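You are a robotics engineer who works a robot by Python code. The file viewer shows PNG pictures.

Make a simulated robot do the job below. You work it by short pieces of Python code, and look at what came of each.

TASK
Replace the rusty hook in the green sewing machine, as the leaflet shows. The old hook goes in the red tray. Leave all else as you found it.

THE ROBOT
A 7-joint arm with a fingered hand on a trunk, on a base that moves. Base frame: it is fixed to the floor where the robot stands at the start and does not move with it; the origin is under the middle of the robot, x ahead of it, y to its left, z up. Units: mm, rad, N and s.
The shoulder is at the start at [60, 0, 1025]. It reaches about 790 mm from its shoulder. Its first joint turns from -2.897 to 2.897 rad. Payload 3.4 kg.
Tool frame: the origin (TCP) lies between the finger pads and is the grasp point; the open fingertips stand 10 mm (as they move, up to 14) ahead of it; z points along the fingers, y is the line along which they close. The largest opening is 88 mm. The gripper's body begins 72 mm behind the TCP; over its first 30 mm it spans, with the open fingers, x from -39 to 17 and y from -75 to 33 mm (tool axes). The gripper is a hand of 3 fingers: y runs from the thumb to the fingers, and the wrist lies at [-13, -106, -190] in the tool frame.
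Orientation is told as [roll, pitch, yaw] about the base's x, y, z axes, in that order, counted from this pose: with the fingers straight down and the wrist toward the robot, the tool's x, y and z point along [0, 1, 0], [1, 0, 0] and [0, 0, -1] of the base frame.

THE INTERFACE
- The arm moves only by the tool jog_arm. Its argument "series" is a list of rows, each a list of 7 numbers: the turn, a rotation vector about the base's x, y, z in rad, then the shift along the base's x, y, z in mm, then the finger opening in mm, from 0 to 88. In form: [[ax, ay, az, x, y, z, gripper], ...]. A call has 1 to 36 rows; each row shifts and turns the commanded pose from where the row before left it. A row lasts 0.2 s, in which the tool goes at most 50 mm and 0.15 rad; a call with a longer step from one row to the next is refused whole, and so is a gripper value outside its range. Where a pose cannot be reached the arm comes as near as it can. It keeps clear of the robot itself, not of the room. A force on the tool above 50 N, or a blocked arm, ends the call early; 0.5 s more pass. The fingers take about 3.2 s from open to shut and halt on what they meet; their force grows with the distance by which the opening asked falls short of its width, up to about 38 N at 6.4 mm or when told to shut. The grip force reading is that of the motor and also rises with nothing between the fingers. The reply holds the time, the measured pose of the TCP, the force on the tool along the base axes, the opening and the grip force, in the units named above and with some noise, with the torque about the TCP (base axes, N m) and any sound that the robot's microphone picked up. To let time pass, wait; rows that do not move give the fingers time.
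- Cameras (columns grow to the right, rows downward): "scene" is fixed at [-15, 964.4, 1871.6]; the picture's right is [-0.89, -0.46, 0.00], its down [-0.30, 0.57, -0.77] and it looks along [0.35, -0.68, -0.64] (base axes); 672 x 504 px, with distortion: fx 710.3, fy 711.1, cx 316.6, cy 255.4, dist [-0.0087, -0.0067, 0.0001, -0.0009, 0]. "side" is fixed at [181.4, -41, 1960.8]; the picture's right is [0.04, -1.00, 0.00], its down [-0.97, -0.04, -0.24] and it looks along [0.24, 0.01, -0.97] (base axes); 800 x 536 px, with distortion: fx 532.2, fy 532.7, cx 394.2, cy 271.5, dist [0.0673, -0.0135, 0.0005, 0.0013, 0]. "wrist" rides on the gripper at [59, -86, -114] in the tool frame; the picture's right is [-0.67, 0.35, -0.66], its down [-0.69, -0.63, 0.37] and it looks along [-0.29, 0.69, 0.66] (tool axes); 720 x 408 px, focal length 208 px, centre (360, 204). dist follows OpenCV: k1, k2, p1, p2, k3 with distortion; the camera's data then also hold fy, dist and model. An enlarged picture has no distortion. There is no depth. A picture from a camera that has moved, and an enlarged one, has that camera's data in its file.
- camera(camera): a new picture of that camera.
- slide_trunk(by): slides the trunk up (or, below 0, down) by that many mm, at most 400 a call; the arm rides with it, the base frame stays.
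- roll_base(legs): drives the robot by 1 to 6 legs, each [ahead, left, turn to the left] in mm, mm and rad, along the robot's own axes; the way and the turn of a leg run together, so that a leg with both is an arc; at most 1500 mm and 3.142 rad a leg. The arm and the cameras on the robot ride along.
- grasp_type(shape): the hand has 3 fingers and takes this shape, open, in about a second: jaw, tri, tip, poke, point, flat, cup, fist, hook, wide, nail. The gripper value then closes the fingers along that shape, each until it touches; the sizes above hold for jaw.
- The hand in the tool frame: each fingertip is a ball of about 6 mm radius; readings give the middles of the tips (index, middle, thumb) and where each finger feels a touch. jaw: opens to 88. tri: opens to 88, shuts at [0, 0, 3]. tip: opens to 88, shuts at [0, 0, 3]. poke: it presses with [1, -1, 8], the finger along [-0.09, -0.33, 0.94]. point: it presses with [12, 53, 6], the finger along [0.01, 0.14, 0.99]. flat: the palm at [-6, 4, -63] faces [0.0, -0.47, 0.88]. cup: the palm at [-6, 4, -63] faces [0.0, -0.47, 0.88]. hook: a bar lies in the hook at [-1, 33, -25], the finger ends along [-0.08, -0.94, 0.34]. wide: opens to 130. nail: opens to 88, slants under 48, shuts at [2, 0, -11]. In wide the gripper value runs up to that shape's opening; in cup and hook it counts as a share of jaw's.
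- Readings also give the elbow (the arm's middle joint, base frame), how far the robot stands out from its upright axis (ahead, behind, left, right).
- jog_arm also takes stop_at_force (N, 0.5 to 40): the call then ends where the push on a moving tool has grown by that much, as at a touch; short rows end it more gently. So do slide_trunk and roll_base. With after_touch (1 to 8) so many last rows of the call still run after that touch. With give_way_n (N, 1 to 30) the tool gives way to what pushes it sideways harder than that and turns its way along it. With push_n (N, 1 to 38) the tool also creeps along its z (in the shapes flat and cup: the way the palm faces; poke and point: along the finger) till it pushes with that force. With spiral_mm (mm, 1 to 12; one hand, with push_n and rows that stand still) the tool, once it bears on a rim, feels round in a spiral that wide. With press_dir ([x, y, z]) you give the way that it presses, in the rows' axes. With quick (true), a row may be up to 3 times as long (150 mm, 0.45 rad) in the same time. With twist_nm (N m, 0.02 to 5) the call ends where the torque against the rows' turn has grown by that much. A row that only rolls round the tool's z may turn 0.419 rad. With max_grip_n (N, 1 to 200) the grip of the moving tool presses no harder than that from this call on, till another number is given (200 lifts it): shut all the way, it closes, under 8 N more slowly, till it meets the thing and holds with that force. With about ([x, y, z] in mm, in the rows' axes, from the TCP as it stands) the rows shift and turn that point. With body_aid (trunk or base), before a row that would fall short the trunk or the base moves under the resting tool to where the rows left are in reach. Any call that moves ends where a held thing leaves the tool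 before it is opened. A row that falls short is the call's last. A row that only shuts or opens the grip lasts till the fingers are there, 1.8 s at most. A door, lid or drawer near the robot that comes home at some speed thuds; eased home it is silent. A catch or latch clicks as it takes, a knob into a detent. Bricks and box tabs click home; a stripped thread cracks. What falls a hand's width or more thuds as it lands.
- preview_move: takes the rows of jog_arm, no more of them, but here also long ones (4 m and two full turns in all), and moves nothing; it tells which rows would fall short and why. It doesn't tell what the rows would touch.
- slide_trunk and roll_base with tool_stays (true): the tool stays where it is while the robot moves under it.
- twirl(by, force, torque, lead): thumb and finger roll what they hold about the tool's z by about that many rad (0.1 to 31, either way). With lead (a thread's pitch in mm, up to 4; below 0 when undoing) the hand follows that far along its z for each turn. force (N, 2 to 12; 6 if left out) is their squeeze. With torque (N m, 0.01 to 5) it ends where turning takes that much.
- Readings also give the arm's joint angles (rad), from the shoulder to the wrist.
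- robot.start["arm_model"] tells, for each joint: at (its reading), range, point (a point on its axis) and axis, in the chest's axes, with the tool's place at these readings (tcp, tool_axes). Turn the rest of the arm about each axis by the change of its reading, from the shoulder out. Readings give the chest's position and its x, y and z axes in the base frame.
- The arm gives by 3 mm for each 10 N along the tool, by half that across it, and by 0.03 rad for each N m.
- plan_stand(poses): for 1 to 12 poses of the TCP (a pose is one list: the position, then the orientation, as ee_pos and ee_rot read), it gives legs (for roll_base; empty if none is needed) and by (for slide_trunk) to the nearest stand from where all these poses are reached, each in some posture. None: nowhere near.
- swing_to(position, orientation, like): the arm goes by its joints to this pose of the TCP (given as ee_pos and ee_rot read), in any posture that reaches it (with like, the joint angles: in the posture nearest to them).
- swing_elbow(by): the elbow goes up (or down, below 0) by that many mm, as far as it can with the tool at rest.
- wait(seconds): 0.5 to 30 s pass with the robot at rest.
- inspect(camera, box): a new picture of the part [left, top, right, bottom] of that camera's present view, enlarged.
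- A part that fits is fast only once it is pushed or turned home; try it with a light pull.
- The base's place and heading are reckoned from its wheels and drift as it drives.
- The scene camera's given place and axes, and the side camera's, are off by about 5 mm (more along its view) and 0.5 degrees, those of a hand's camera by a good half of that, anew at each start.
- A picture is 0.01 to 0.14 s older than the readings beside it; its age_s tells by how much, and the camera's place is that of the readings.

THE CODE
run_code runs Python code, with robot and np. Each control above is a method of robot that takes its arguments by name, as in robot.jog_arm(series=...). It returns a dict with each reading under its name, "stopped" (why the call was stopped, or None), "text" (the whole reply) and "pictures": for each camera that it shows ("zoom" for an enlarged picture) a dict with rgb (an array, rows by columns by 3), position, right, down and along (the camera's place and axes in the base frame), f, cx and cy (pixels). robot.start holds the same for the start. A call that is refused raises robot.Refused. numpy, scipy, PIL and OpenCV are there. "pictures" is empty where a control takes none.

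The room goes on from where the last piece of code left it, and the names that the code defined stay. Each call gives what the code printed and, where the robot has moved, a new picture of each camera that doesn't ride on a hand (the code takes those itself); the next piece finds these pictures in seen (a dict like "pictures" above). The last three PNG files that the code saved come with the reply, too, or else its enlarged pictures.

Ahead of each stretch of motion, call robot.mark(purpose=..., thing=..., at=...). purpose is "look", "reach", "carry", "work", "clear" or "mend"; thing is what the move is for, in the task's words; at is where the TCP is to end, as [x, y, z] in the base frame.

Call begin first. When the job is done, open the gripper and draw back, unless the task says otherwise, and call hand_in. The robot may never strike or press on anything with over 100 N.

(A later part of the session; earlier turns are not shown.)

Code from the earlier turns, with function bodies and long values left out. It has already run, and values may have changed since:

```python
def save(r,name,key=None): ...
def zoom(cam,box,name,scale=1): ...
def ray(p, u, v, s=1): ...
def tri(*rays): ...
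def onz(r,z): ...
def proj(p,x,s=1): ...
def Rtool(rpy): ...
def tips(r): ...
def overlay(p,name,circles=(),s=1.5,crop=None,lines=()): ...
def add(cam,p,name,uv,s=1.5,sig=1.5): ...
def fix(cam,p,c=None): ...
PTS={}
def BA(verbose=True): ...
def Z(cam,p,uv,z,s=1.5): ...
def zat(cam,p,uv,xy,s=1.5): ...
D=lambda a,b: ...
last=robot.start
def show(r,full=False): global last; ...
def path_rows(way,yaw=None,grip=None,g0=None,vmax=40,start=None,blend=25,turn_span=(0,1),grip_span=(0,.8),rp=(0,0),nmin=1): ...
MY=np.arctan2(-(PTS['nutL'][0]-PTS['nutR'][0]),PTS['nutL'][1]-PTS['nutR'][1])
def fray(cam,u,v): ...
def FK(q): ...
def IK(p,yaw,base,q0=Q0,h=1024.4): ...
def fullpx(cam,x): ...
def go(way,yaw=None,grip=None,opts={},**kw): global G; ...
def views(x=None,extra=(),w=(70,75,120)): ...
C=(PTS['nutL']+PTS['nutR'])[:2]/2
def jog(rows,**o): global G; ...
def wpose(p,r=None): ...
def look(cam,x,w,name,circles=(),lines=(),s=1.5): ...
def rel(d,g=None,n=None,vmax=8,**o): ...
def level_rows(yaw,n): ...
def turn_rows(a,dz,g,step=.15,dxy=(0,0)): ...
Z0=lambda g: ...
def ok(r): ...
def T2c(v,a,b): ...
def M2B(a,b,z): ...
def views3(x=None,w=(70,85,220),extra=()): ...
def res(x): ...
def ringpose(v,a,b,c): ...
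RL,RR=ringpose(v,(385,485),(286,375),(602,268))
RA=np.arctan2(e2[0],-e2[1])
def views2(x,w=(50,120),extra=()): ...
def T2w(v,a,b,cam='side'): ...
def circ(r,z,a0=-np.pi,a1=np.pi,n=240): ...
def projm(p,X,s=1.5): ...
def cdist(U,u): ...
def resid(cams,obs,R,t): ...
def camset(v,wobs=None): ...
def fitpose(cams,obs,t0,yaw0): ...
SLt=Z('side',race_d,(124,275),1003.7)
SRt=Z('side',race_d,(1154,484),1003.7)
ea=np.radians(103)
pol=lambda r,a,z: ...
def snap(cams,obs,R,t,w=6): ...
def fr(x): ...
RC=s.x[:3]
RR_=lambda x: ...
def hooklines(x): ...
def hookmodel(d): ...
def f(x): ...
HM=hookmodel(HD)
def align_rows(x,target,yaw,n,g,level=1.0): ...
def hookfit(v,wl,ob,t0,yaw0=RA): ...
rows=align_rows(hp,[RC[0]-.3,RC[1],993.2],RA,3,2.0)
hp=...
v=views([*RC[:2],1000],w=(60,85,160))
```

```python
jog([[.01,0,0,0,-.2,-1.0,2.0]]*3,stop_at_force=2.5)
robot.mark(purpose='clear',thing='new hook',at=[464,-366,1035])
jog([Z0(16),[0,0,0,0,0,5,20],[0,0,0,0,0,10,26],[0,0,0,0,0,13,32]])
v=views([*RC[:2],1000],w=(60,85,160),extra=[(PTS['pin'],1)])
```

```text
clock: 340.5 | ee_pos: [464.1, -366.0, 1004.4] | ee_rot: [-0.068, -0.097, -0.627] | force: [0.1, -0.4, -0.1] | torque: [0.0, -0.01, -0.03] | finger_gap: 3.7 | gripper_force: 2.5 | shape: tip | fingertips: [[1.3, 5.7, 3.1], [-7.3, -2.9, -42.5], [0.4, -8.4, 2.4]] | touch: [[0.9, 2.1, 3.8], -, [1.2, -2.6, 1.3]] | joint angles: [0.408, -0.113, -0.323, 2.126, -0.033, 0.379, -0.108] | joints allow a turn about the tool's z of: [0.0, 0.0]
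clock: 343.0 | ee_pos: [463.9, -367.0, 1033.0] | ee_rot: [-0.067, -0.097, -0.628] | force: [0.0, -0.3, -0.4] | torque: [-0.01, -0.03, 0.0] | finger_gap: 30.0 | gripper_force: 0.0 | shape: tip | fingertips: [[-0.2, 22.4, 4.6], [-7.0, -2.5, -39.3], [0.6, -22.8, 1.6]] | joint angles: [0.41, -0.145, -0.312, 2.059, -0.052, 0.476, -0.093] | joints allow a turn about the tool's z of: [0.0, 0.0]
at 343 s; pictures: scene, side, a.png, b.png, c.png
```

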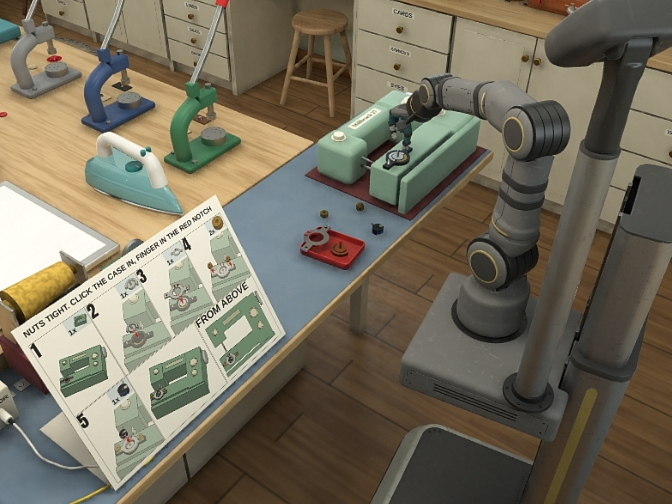

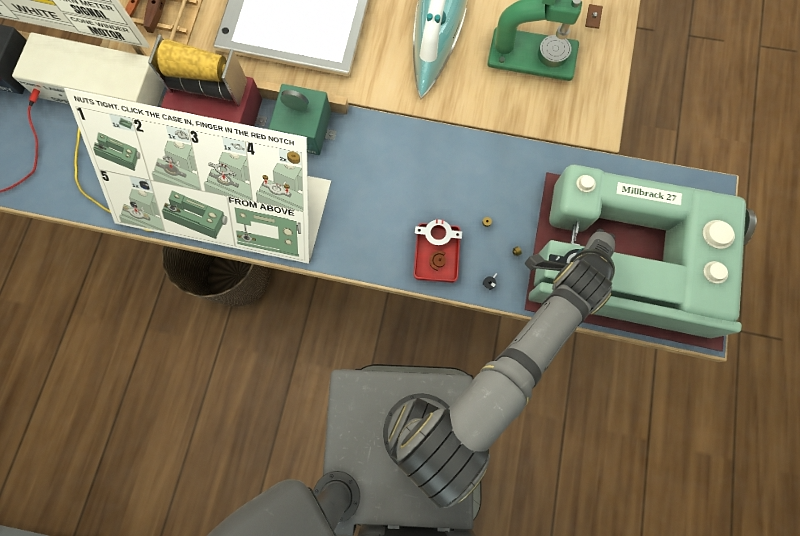

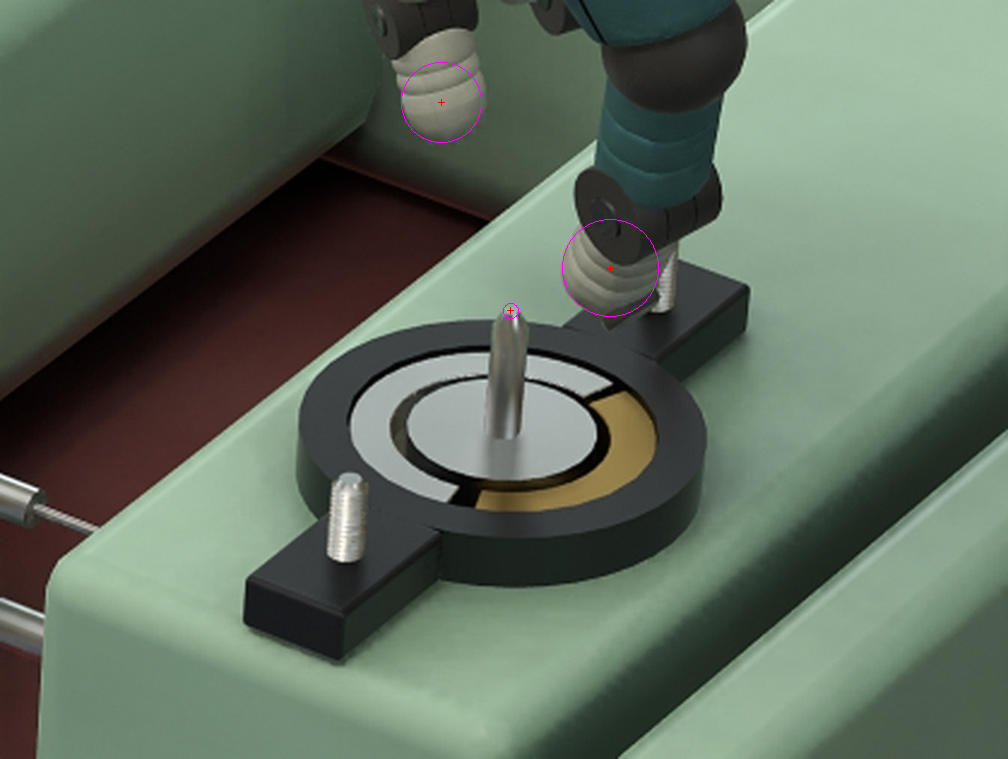

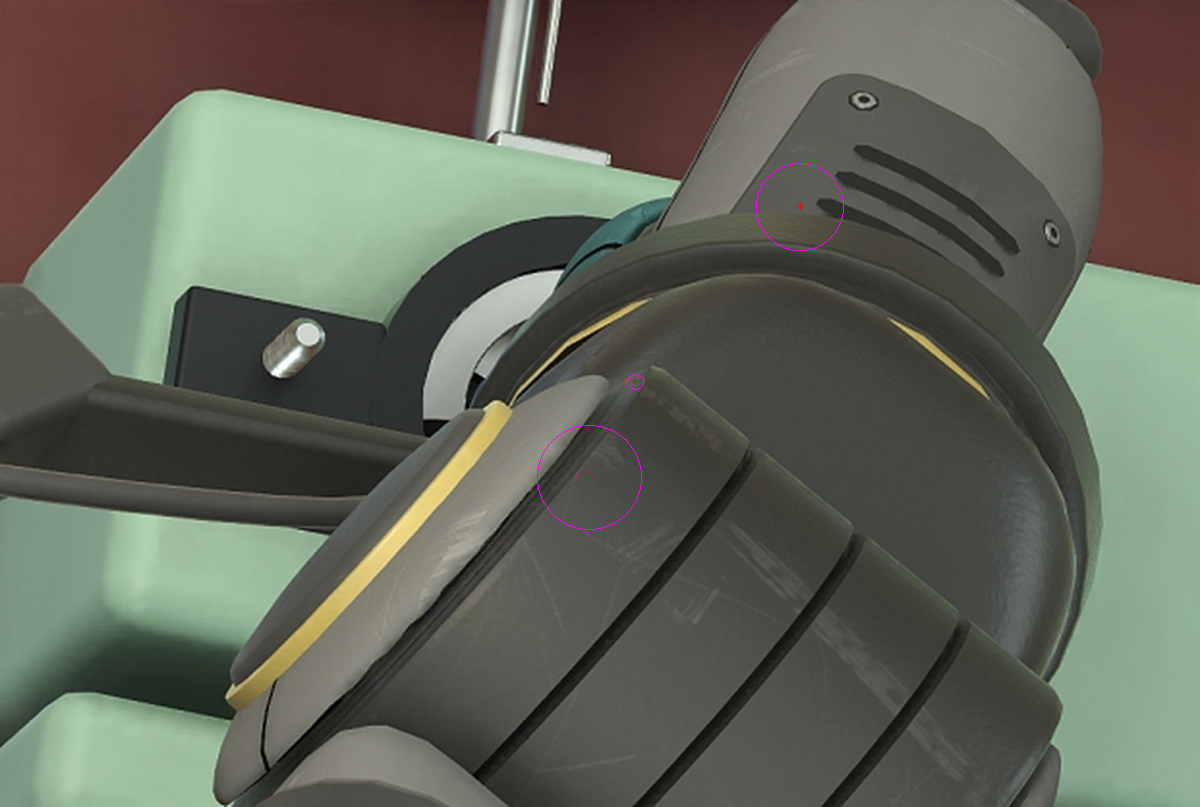

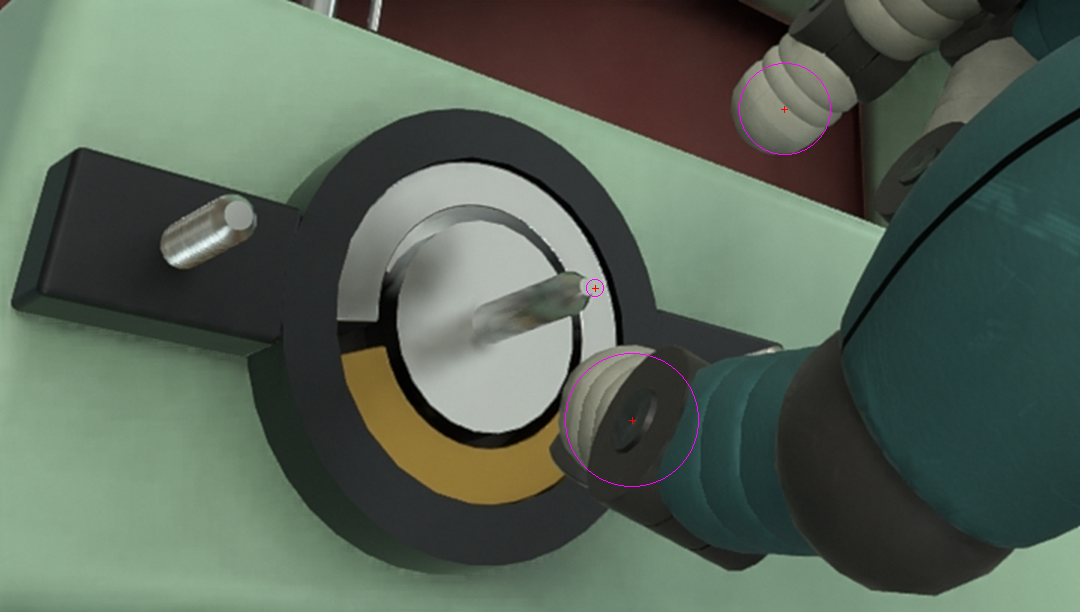

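```python
ring_d=look('side',[544,-110,905],75,'a.png',[(RL,3.3),(RR,3.3)])
RG_=(RL+RR)/2;YR=-0.078
robot.mark(purpose='reach',thing='ring',at=[float(RG_[0]),float(RG_[1]),905])
show(robot.grasp_type(shape='tri'));G=88
ok(go([[490,-270,1040],[*RG_[:2],985],[*RG_[:2],922]],YR,68,rp=(0,-.02),blend=50,vmax=36,turn_span=(0,.7)))
t=tips(last);cs=[(t[0],6),(t[1],6),(t[2],6.6),(RL,3.3)]
v=[look('scene',RG_+[0,0,8],80,'b.png',cs),None,look('wrist',RG_,260,'c.png',cs)]
```

```text
clock: 343.9 | ee_pos: [464.1, -366.6, 1033.3] | ee_rot: [-0.068, -0.096, -0.627] | force: [0.5, 0.7, 0.4] | torque: [-0.05, -0.04, 0.01] | finger_gap: 78.8 | gripper_force: 0.0 | shape: tri | fingertips: [[6.8, 49.1, 1.2], [-7.0, 45.2, 4.1], [-0.4, -50.1, 0.9]] | joint angles: [0.41, -0.147, -0.311, 2.059, -0.054, 0.478, -0.091]
clock: 347.2 | ee_pos: [544.1, -109.4, 922.1] | ee_rot: [-0.007, -0.019, -0.076] | force: [-0.1, -0.3, -0.3] | torque: [-0.01, 0.0, 0.02] | finger_gap: 67.8 | gripper_force: 0.0 | shape: tri | fingertips: [[7.8, 39.8, 2.6], [-7.4, 39.9, 3.3], [0.2, -40.6, 2.5]] | joint angles: [0.087, -0.003, 0.007, 2.279, -0.017, 0.201, 0.01] | joints allow a turn about the tool's z of: [0.0, 0.0]
at 347 s; pictures: scene, side, a.png, b.png, c.png
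```

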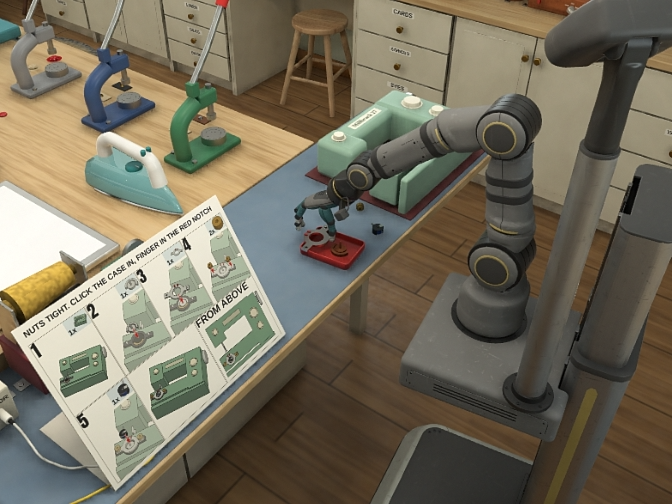

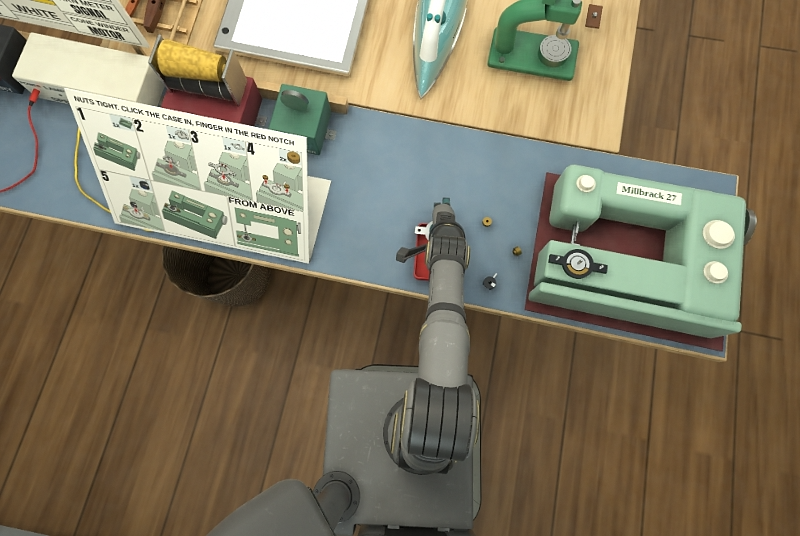

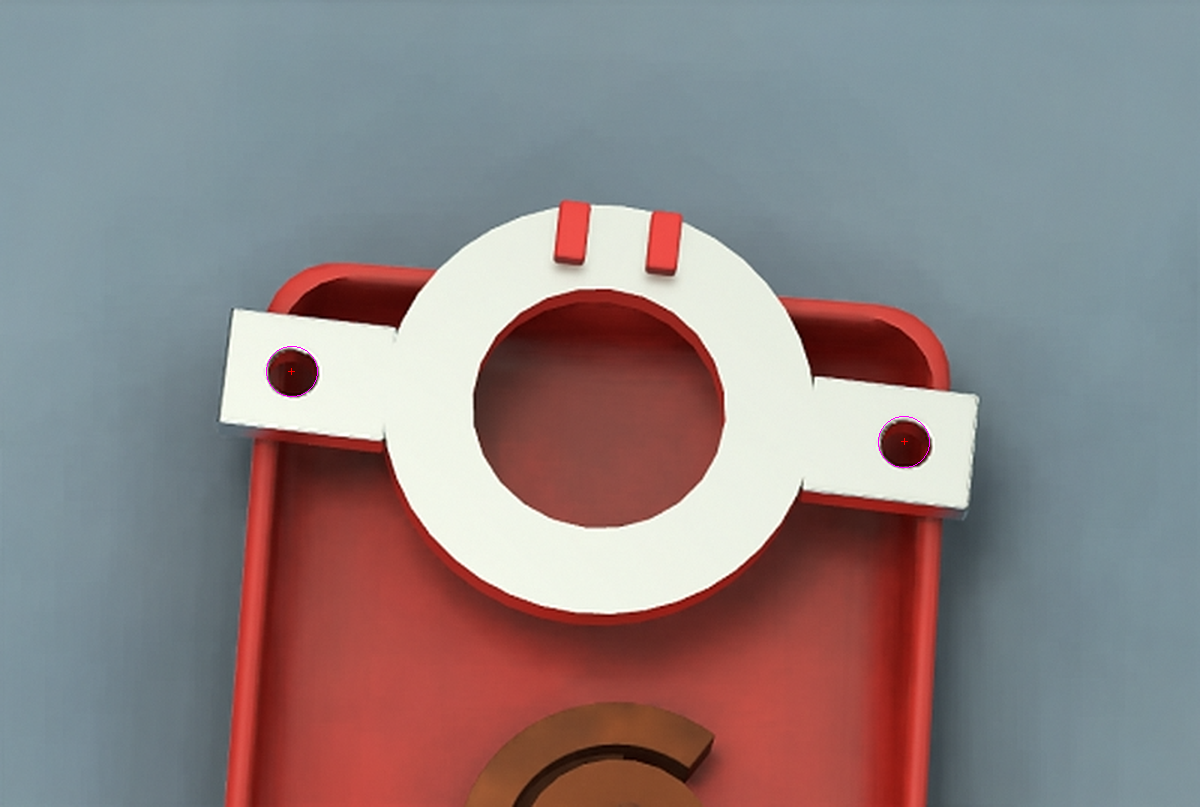

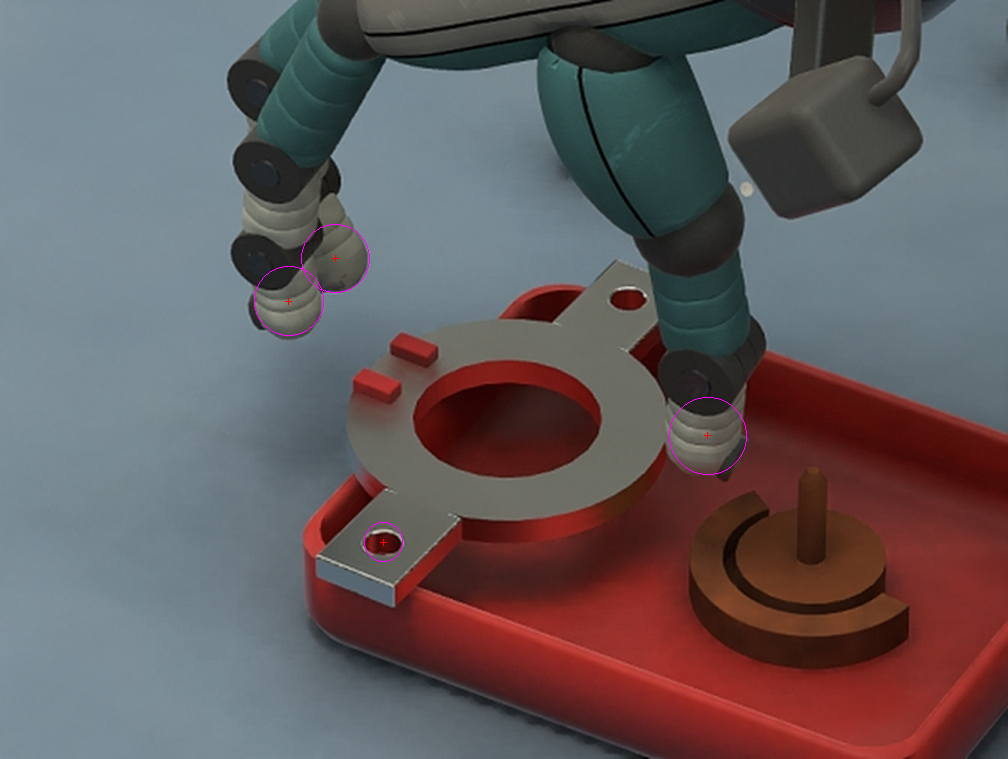

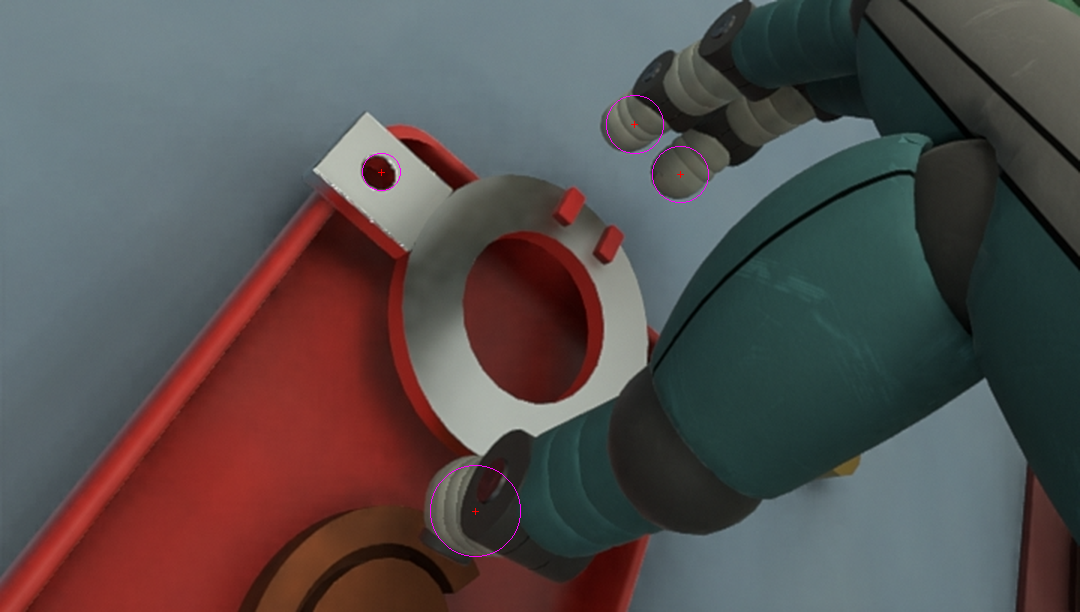

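```python
seat_d=look('side',[*C,993],50,'a.png')
ok(rel([0.2,-0.4,-16.8],65,stop_at_force=3))
t=tips(last);print(t);cs=[(t[0],6),(t[1],6),(t[2],6.6),(RL,3.3)]
v=[look('scene',RG_,60,'b.png',cs),None,look('wrist',RG_,260,'c.png',cs)]
```

```text
clock: 348.4 | ee_pos: [546.1, -109.4, 905.8] | ee_rot: [-0.007, -0.019, -0.076] | force: [0.1, 0.6, 0.4] | torque: [-0.01, 0.02, 0.02] | finger_gap: 65.4 | gripper_force: 0.1 | shape: tri | fingertips: [[8.8, 39.0, 3.2], [-8.0, 37.5, 2.7], [-0.3, -38.3, 3.2]] | joint angles: [0.089, 0.044, 0.007, 2.293, -0.019, 0.14, 0.012] | joints allow a turn about the tool's z of: [0.0, 0.0]
[[ 585.709 -103.613  903.28 ]
 [ 582.926 -120.246  903.869]
 [ 507.954 -106.819  901.875]]
at 348 s; pictures: scene, side, a.png, b.png, c.png
```

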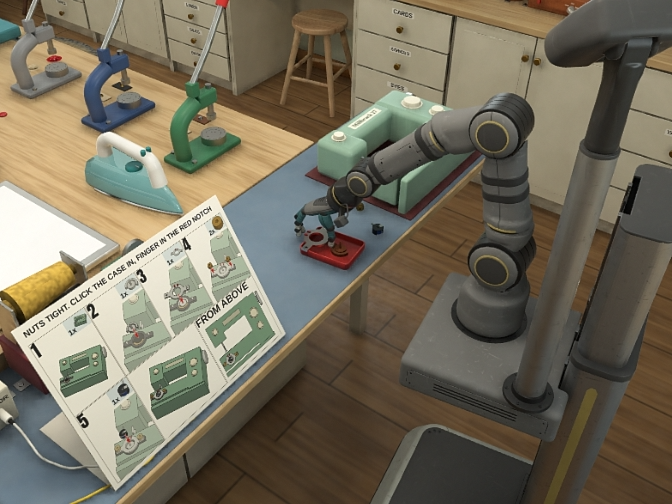

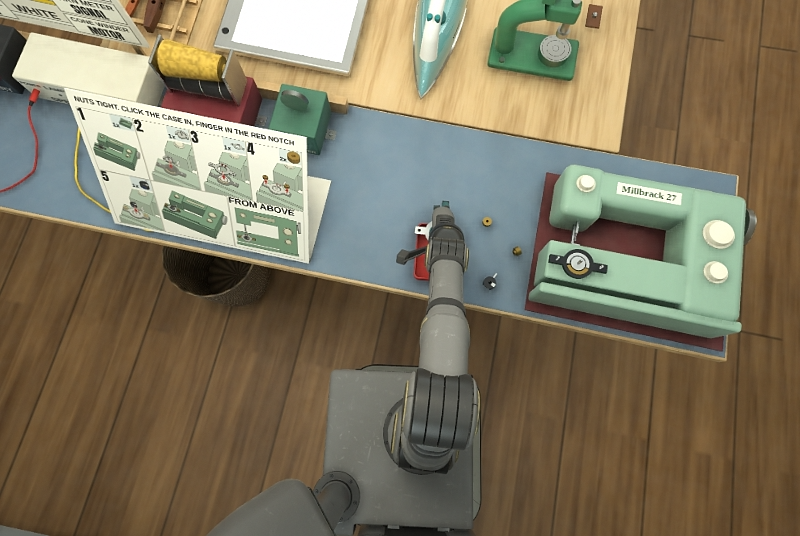

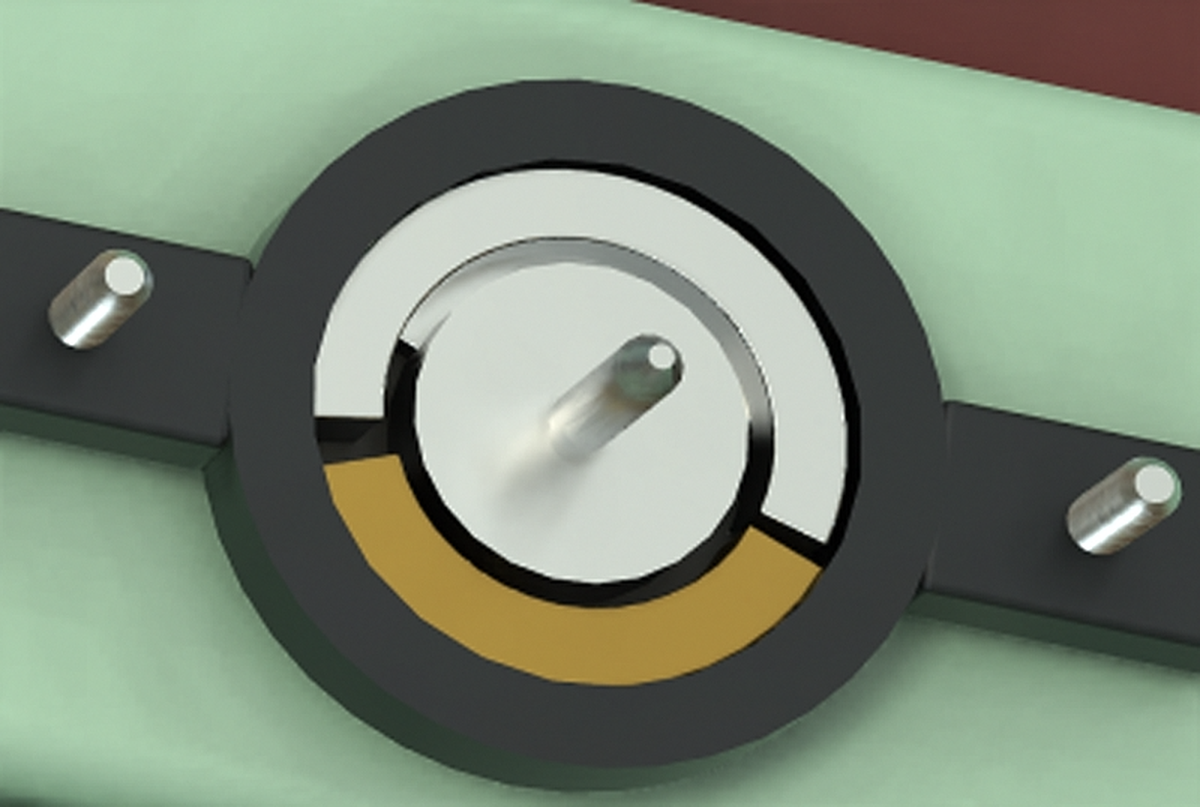

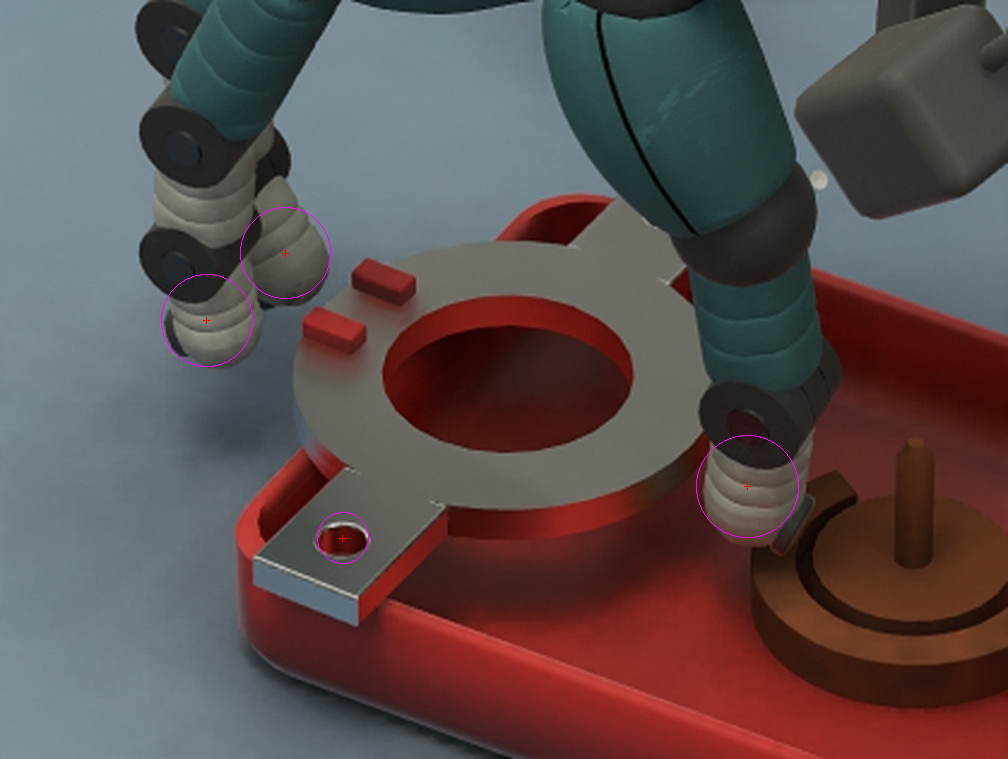

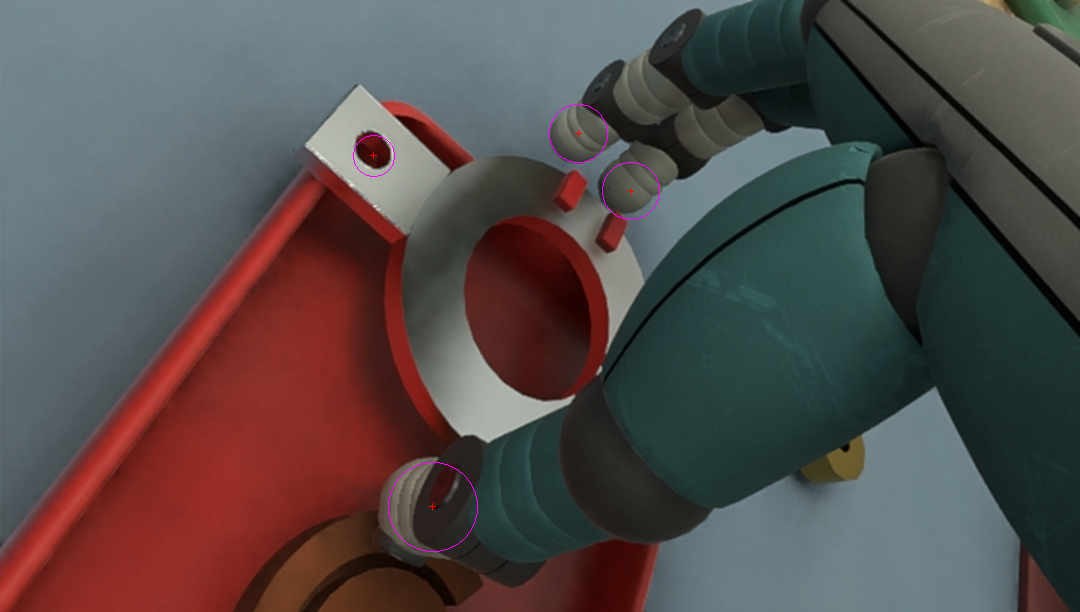

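```python
jog([[0,0,0,-0.8,0,0,62],Z0(0),Z0(0)],max_grip_n=6)
assert 46<last['finger_gap']<56
robot.mark(purpose='carry',thing='ring',at=[float(RC[0]),float(RC[1]),997])
jog([[0,0,0,0,0,2,0],[0,0,0,0,0,3,0]])
v=views3(np.array(last['ee_pos'])-[0,0,3],w=(70,85,260))
```

```text
clock: 350.1 | ee_pos: [546.1, -109.4, 905.4] | ee_rot: [-0.007, -0.019, -0.076] | force: [0.1, 0.5, 0.2] | mean force: [-0.15, -0.11, -0.18] | torque: [-0.02, -0.03, 0.01] | finger_gap: 49.7 | gripper_force: 6.1 | shape: tri | fingertips: [[6.7, 30.3, 4.1], [-6.9, 31.0, 4.0], [0.0, -31.6, 3.2]] | touch: [[6.4, 26.9, 1.5], [-6.9, 27.0, 2.4], [-1.4, -28.3, 3.0]] | joint angles: [0.089, 0.044, 0.007, 2.295, -0.019, 0.14, 0.01] | joints allow a turn about the tool's z of: [0.0, 0.0]
clock: 350.9 | ee_pos: [542.7, -109.5, 909.2] | ee_rot: [-0.007, -0.019, -0.076] | force: [0.2, -0.1, -1.1] | torque: [0.05, 0.01, -0.01] | finger_gap: 49.5 | gripper_force: 6.2 | shape: tri | fingertips: [[6.7, 30.3, 4.1], [-6.9, 31.0, 4.0], [0.4, -31.8, 1.6]] | touch: [[5.9, 25.4, 1.3], [-6.6, 26.9, 3.4], [-0.5, -28.3, 2.9]] | joint angles: [0.089, 0.024, 0.007, 2.297, -0.017, 0.155, 0.009] | joints allow a turn about the tool's z of: [0.0, 0.0]
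tips [[573.5, -105.2, 905.6], [573.2, -118.8, 905.8], [511.1, -106.7, 907.0]]
at 351 s; pictures: scene, side, a.png, b.png, c.png
```

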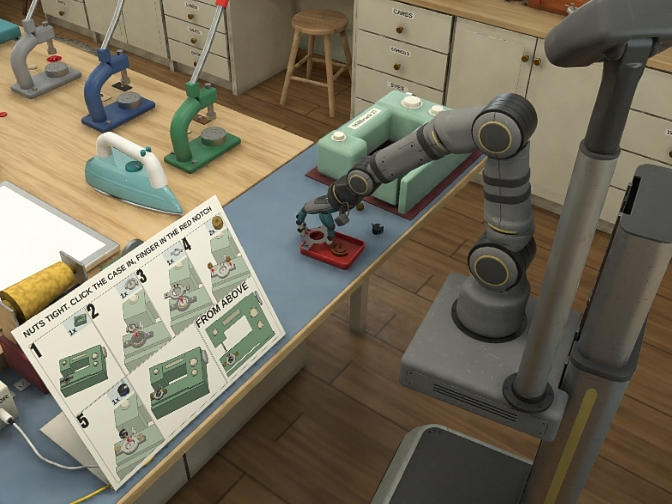

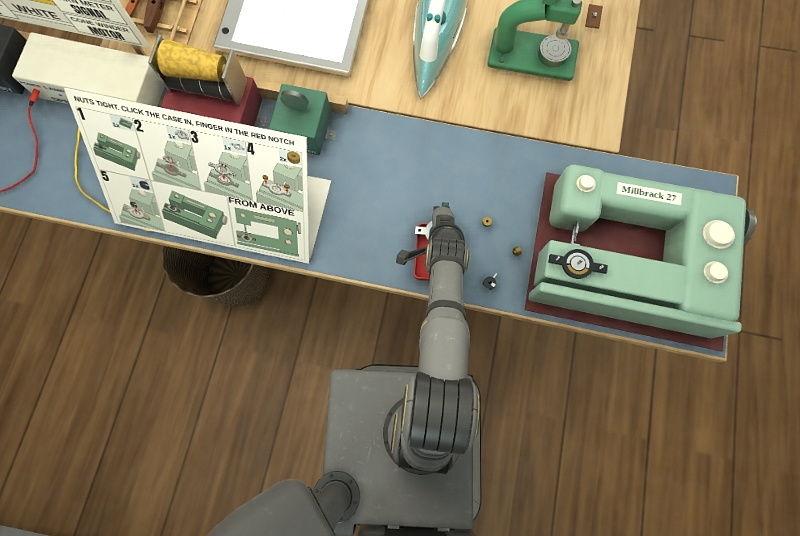

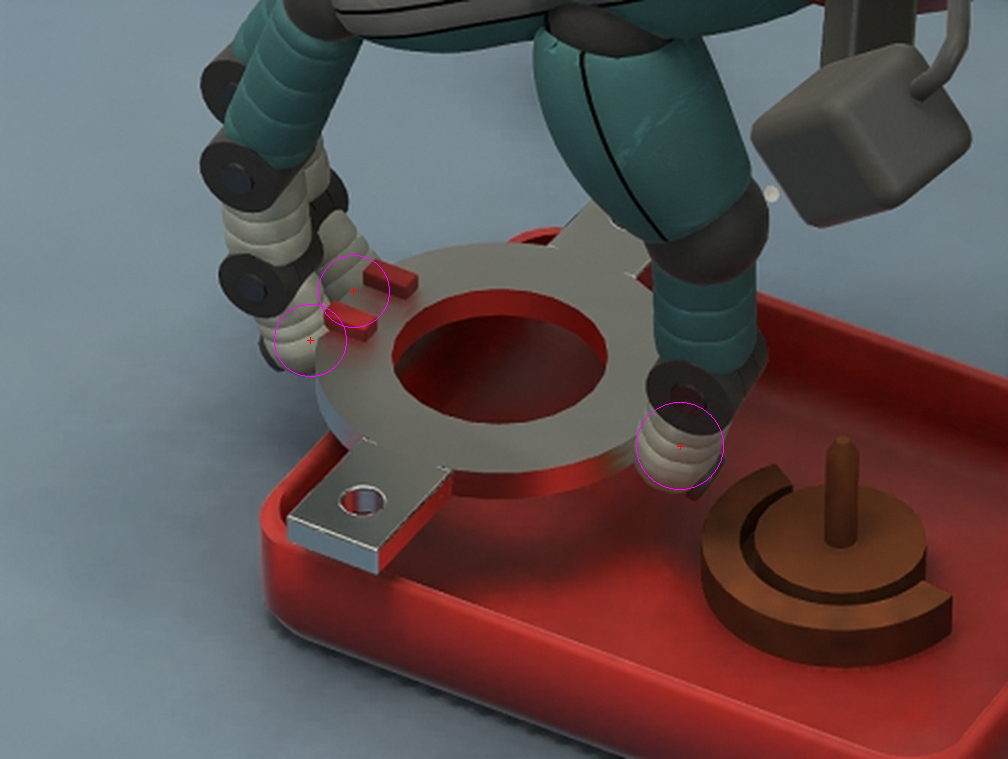

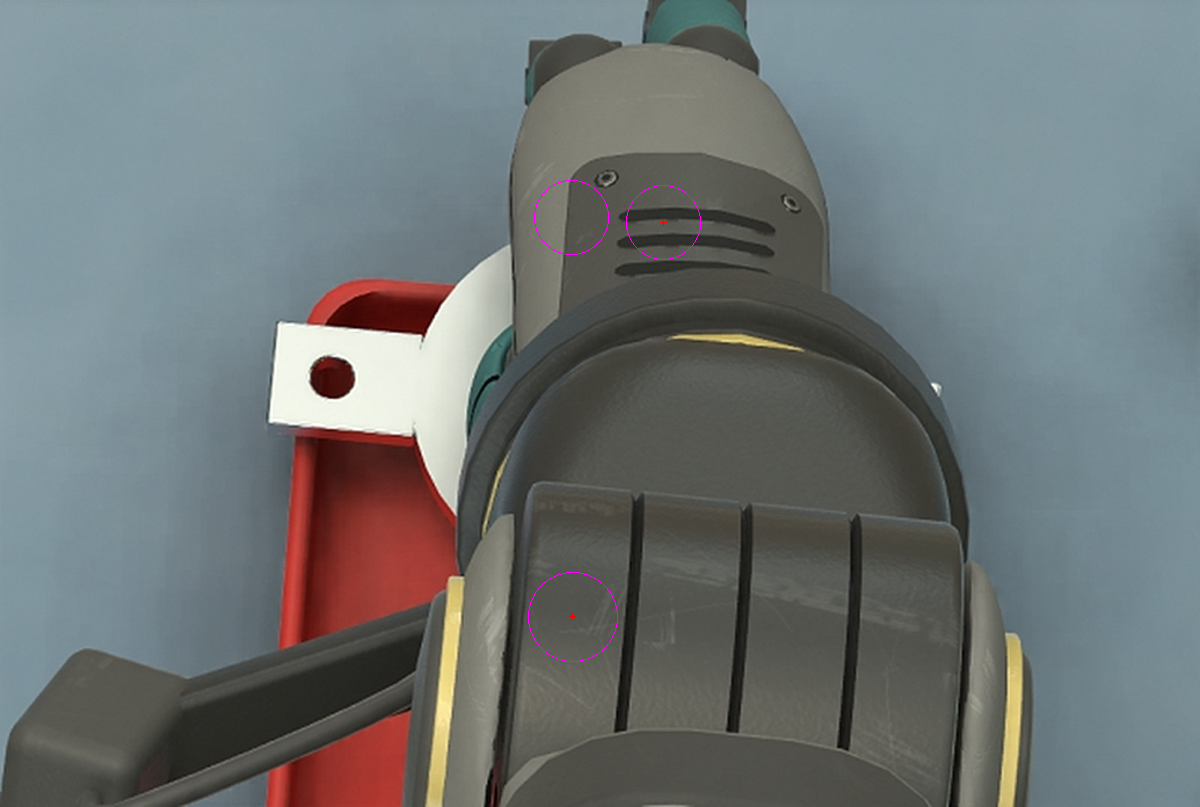

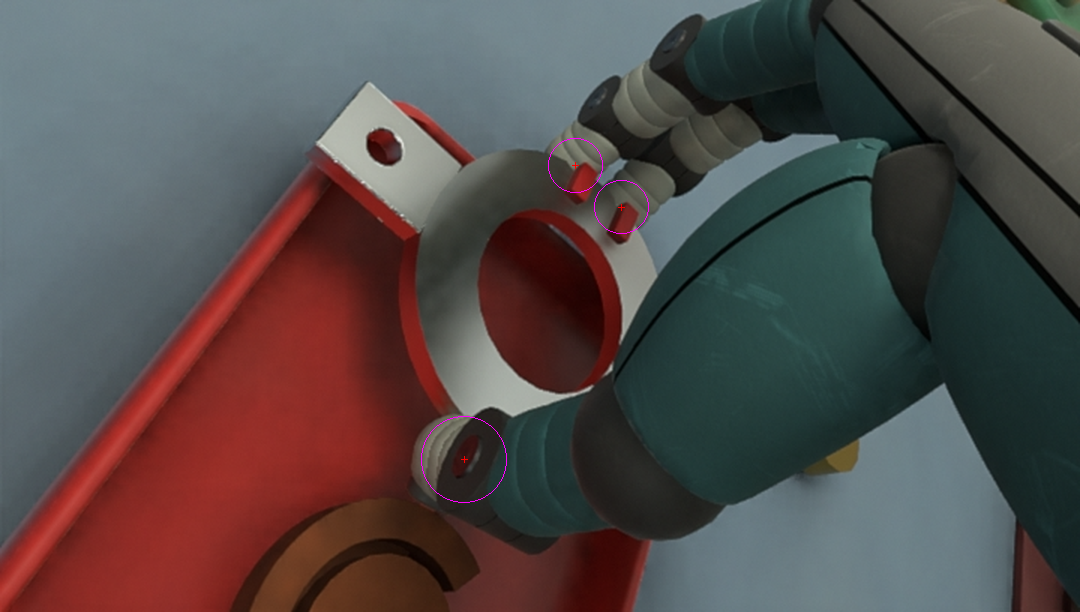

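```python
ok(go([[535,-135,975],[505,-225,1032],[*RC[:2],1032],[*RC[:2],1013.5]],MY,0,rp=(-.004,-.019),blend=45,vmax=32,turn_span=(.1,.8)))
v=views3([*RC[:2],1005],w=(70,85,220))
```

```text
clock: 354.3 | ee_pos: [465.5, -369.0, 1015.4] | ee_rot: [0.0, -0.015, -0.169] | force: [-0.5, 0.3, -0.9] | torque: [-0.03, -0.02, -0.02] | finger_gap: 49.4 | gripper_force: 5.7 | shape: tri | fingertips: [[6.7, 30.3, 4.1], [-6.9, 31.0, 4.0], [0.4, -31.8, 1.6]] | touch: [[6.3, 26.2, 2.1], [-6.6, 27.1, 3.4], [-1.0, -28.0, 2.0]] | joint angles: [0.291, 0.042, -0.63, 1.906, 0.663, 0.796, -1.122] | joints allow a turn about the tool's z of: [0.349, -1.745]
tips [[496.6, -367.5, 1011.8], [495.0, -381.0, 1011.9], [434.2, -363.3, 1013.3]]
at 354 s; pictures: scene, side, a.png, b.png, c.png
```

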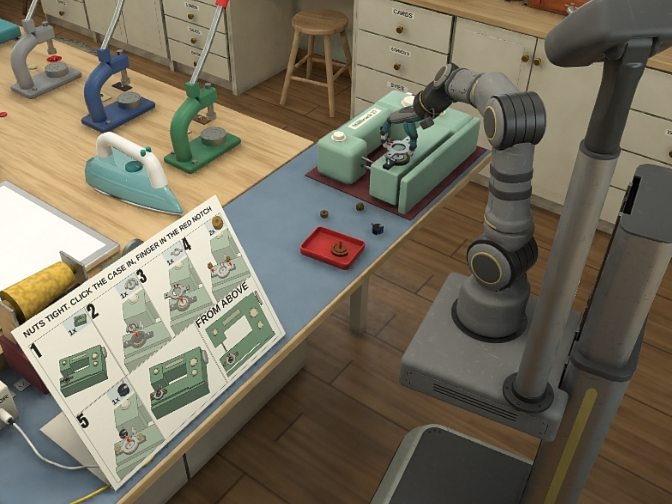

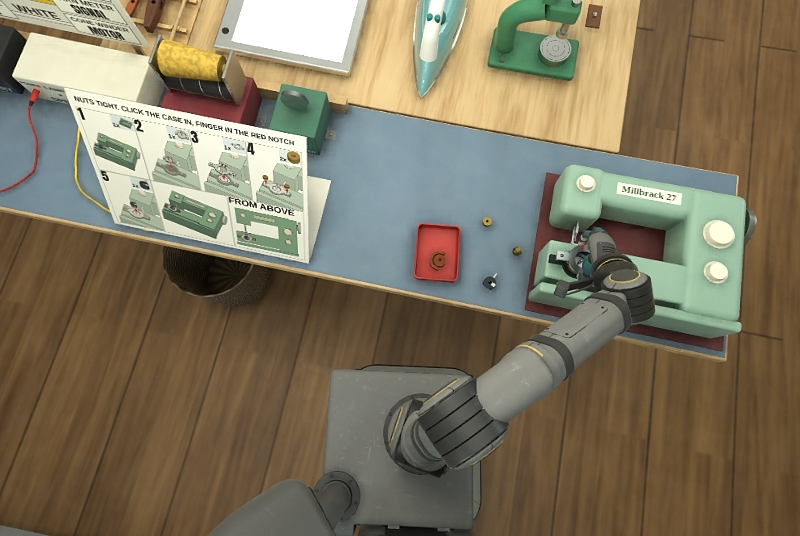

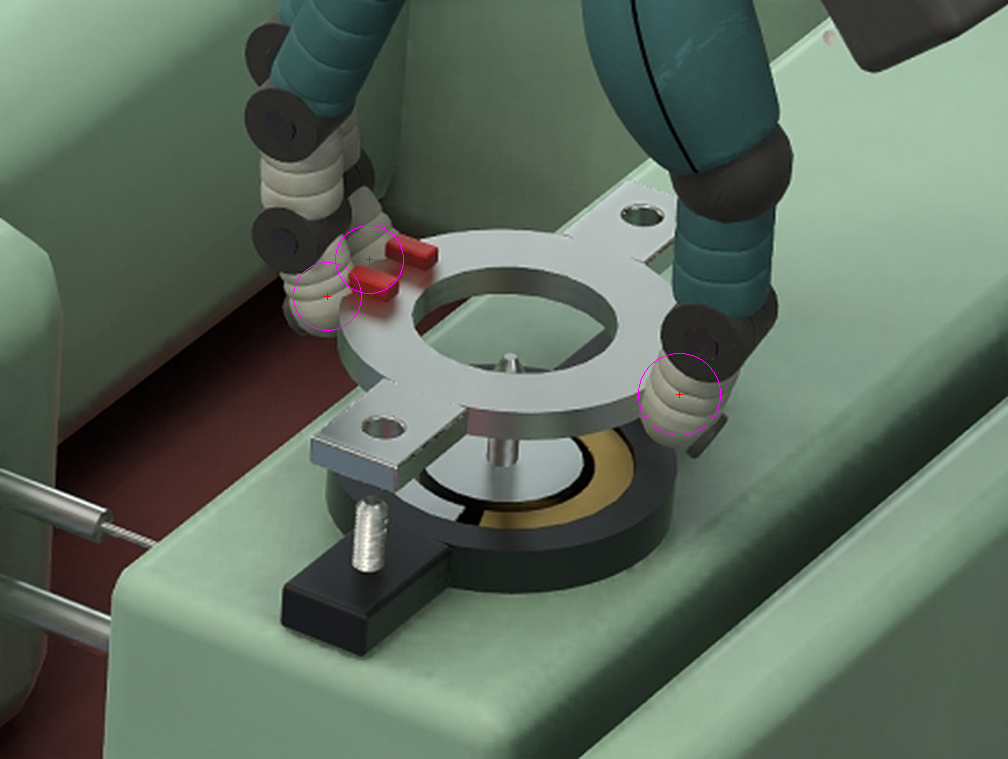

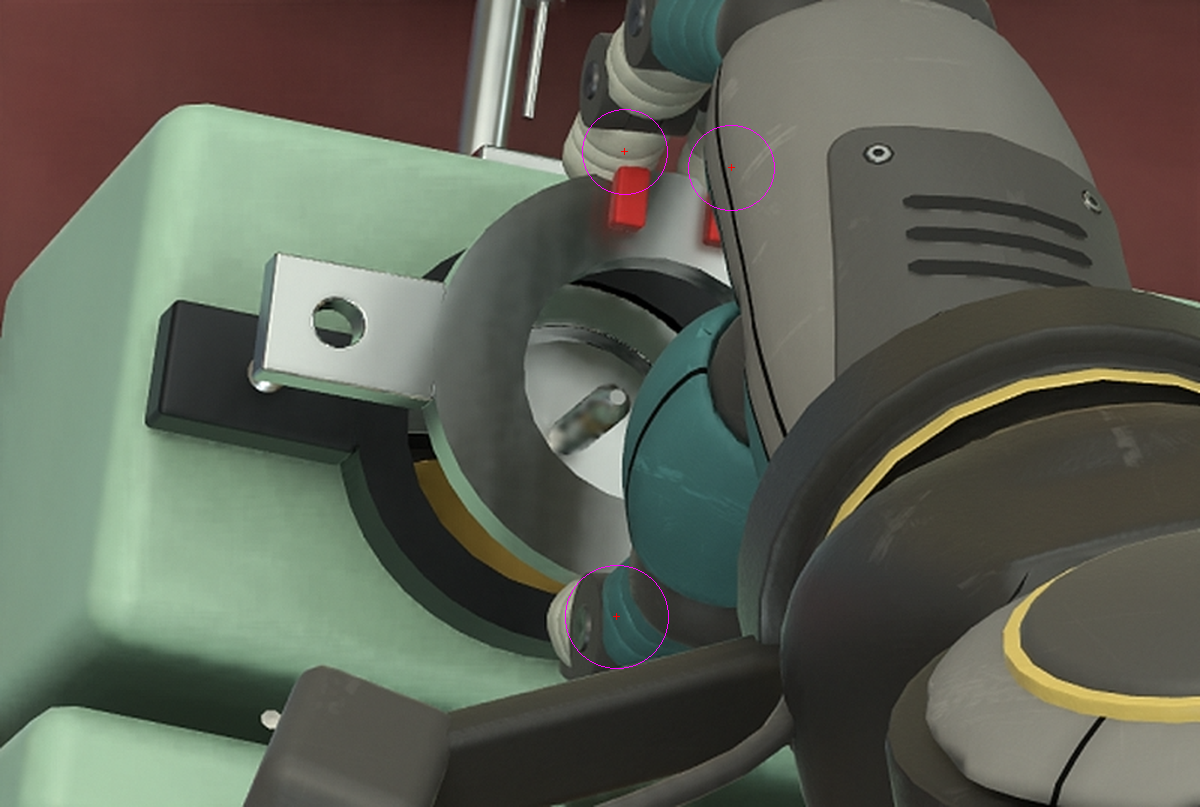

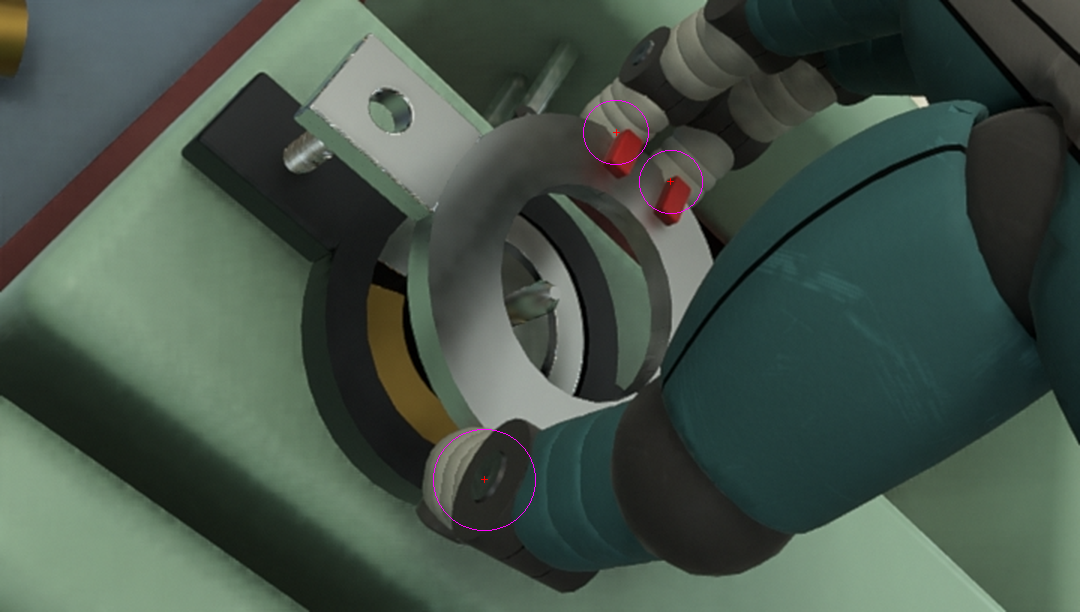

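```python
import inspect as _i
res=ringpose(v,(383,426),(338,321),(642,214))
print(res)
print(last['ee_pos'],last['ee_rot'],G)
print(SLt,SRt,RC,MY)
```

```text
L [ 470.742 -328.465 1016.488] R [ 458.648 -407.646 1016.084] centre [ 464.695 -368.056 1016.286] yaw -0.1515667939488632 roll 0.005049479877926899
(array([ 470.742, -328.465, 1016.488]), array([ 458.648, -407.646, 1016.084]))
[465.5, -369.0, 1015.4] [0.0, -0.015, -0.169] 0
[ 470.876 -326.493 1003.7  ] [ 457.35  -405.642 1003.7  ] [ 464.054 -365.971  992.008] -0.1695246726309457
at 354 s; pictures: none, as the robot has not moved
```

```python
robot.mark(purpose='carry',thing='ring',at=[465,-367,996])
hl,hr=res
c=(hl+hr)/2
x=np.array([*c,0,0,-0.1516])
tgt=np.array([*((SLt+SRt)/2)[:2],1010.0])
rows=align_rows(x,tgt,MY,4,0)
jog(rows+[Z0(0)],stop_at_force=2)
v=views(np.array([464,-366,1005]),[(SLt,2.5),(SRt,2.5)],w=(70,75,220))
```

```text
turn [ 0.     0.    -0.018] shift [-0.599  1.974 -6.286]
clock: 355.7 | ee_pos: [465.1, -364.3, 1007.7] | ee_rot: [-0.002, -0.018, -0.185] | force: [0.5, 0.3, 0.0] | torque: [-0.01, 0.0, 0.02] | finger_gap: 49.4 | gripper_force: 6.4 | shape: tri | fingertips: [[6.7, 30.3, 4.1], [-6.9, 31.0, 4.0], [0.4, -31.8, 1.6]] | touch: [[5.9, 25.6, 2.0], [-6.9, 27.1, 3.6], [-2.0, -28.0, 2.1]] | joint angles: [0.288, 0.038, -0.627, 1.936, 0.667, 0.759, -1.119] | joints allow a turn about the tool's z of: [0.349, -1.92]
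at 356 s; pictures: scene, side, a.png, b.png, c.png
```

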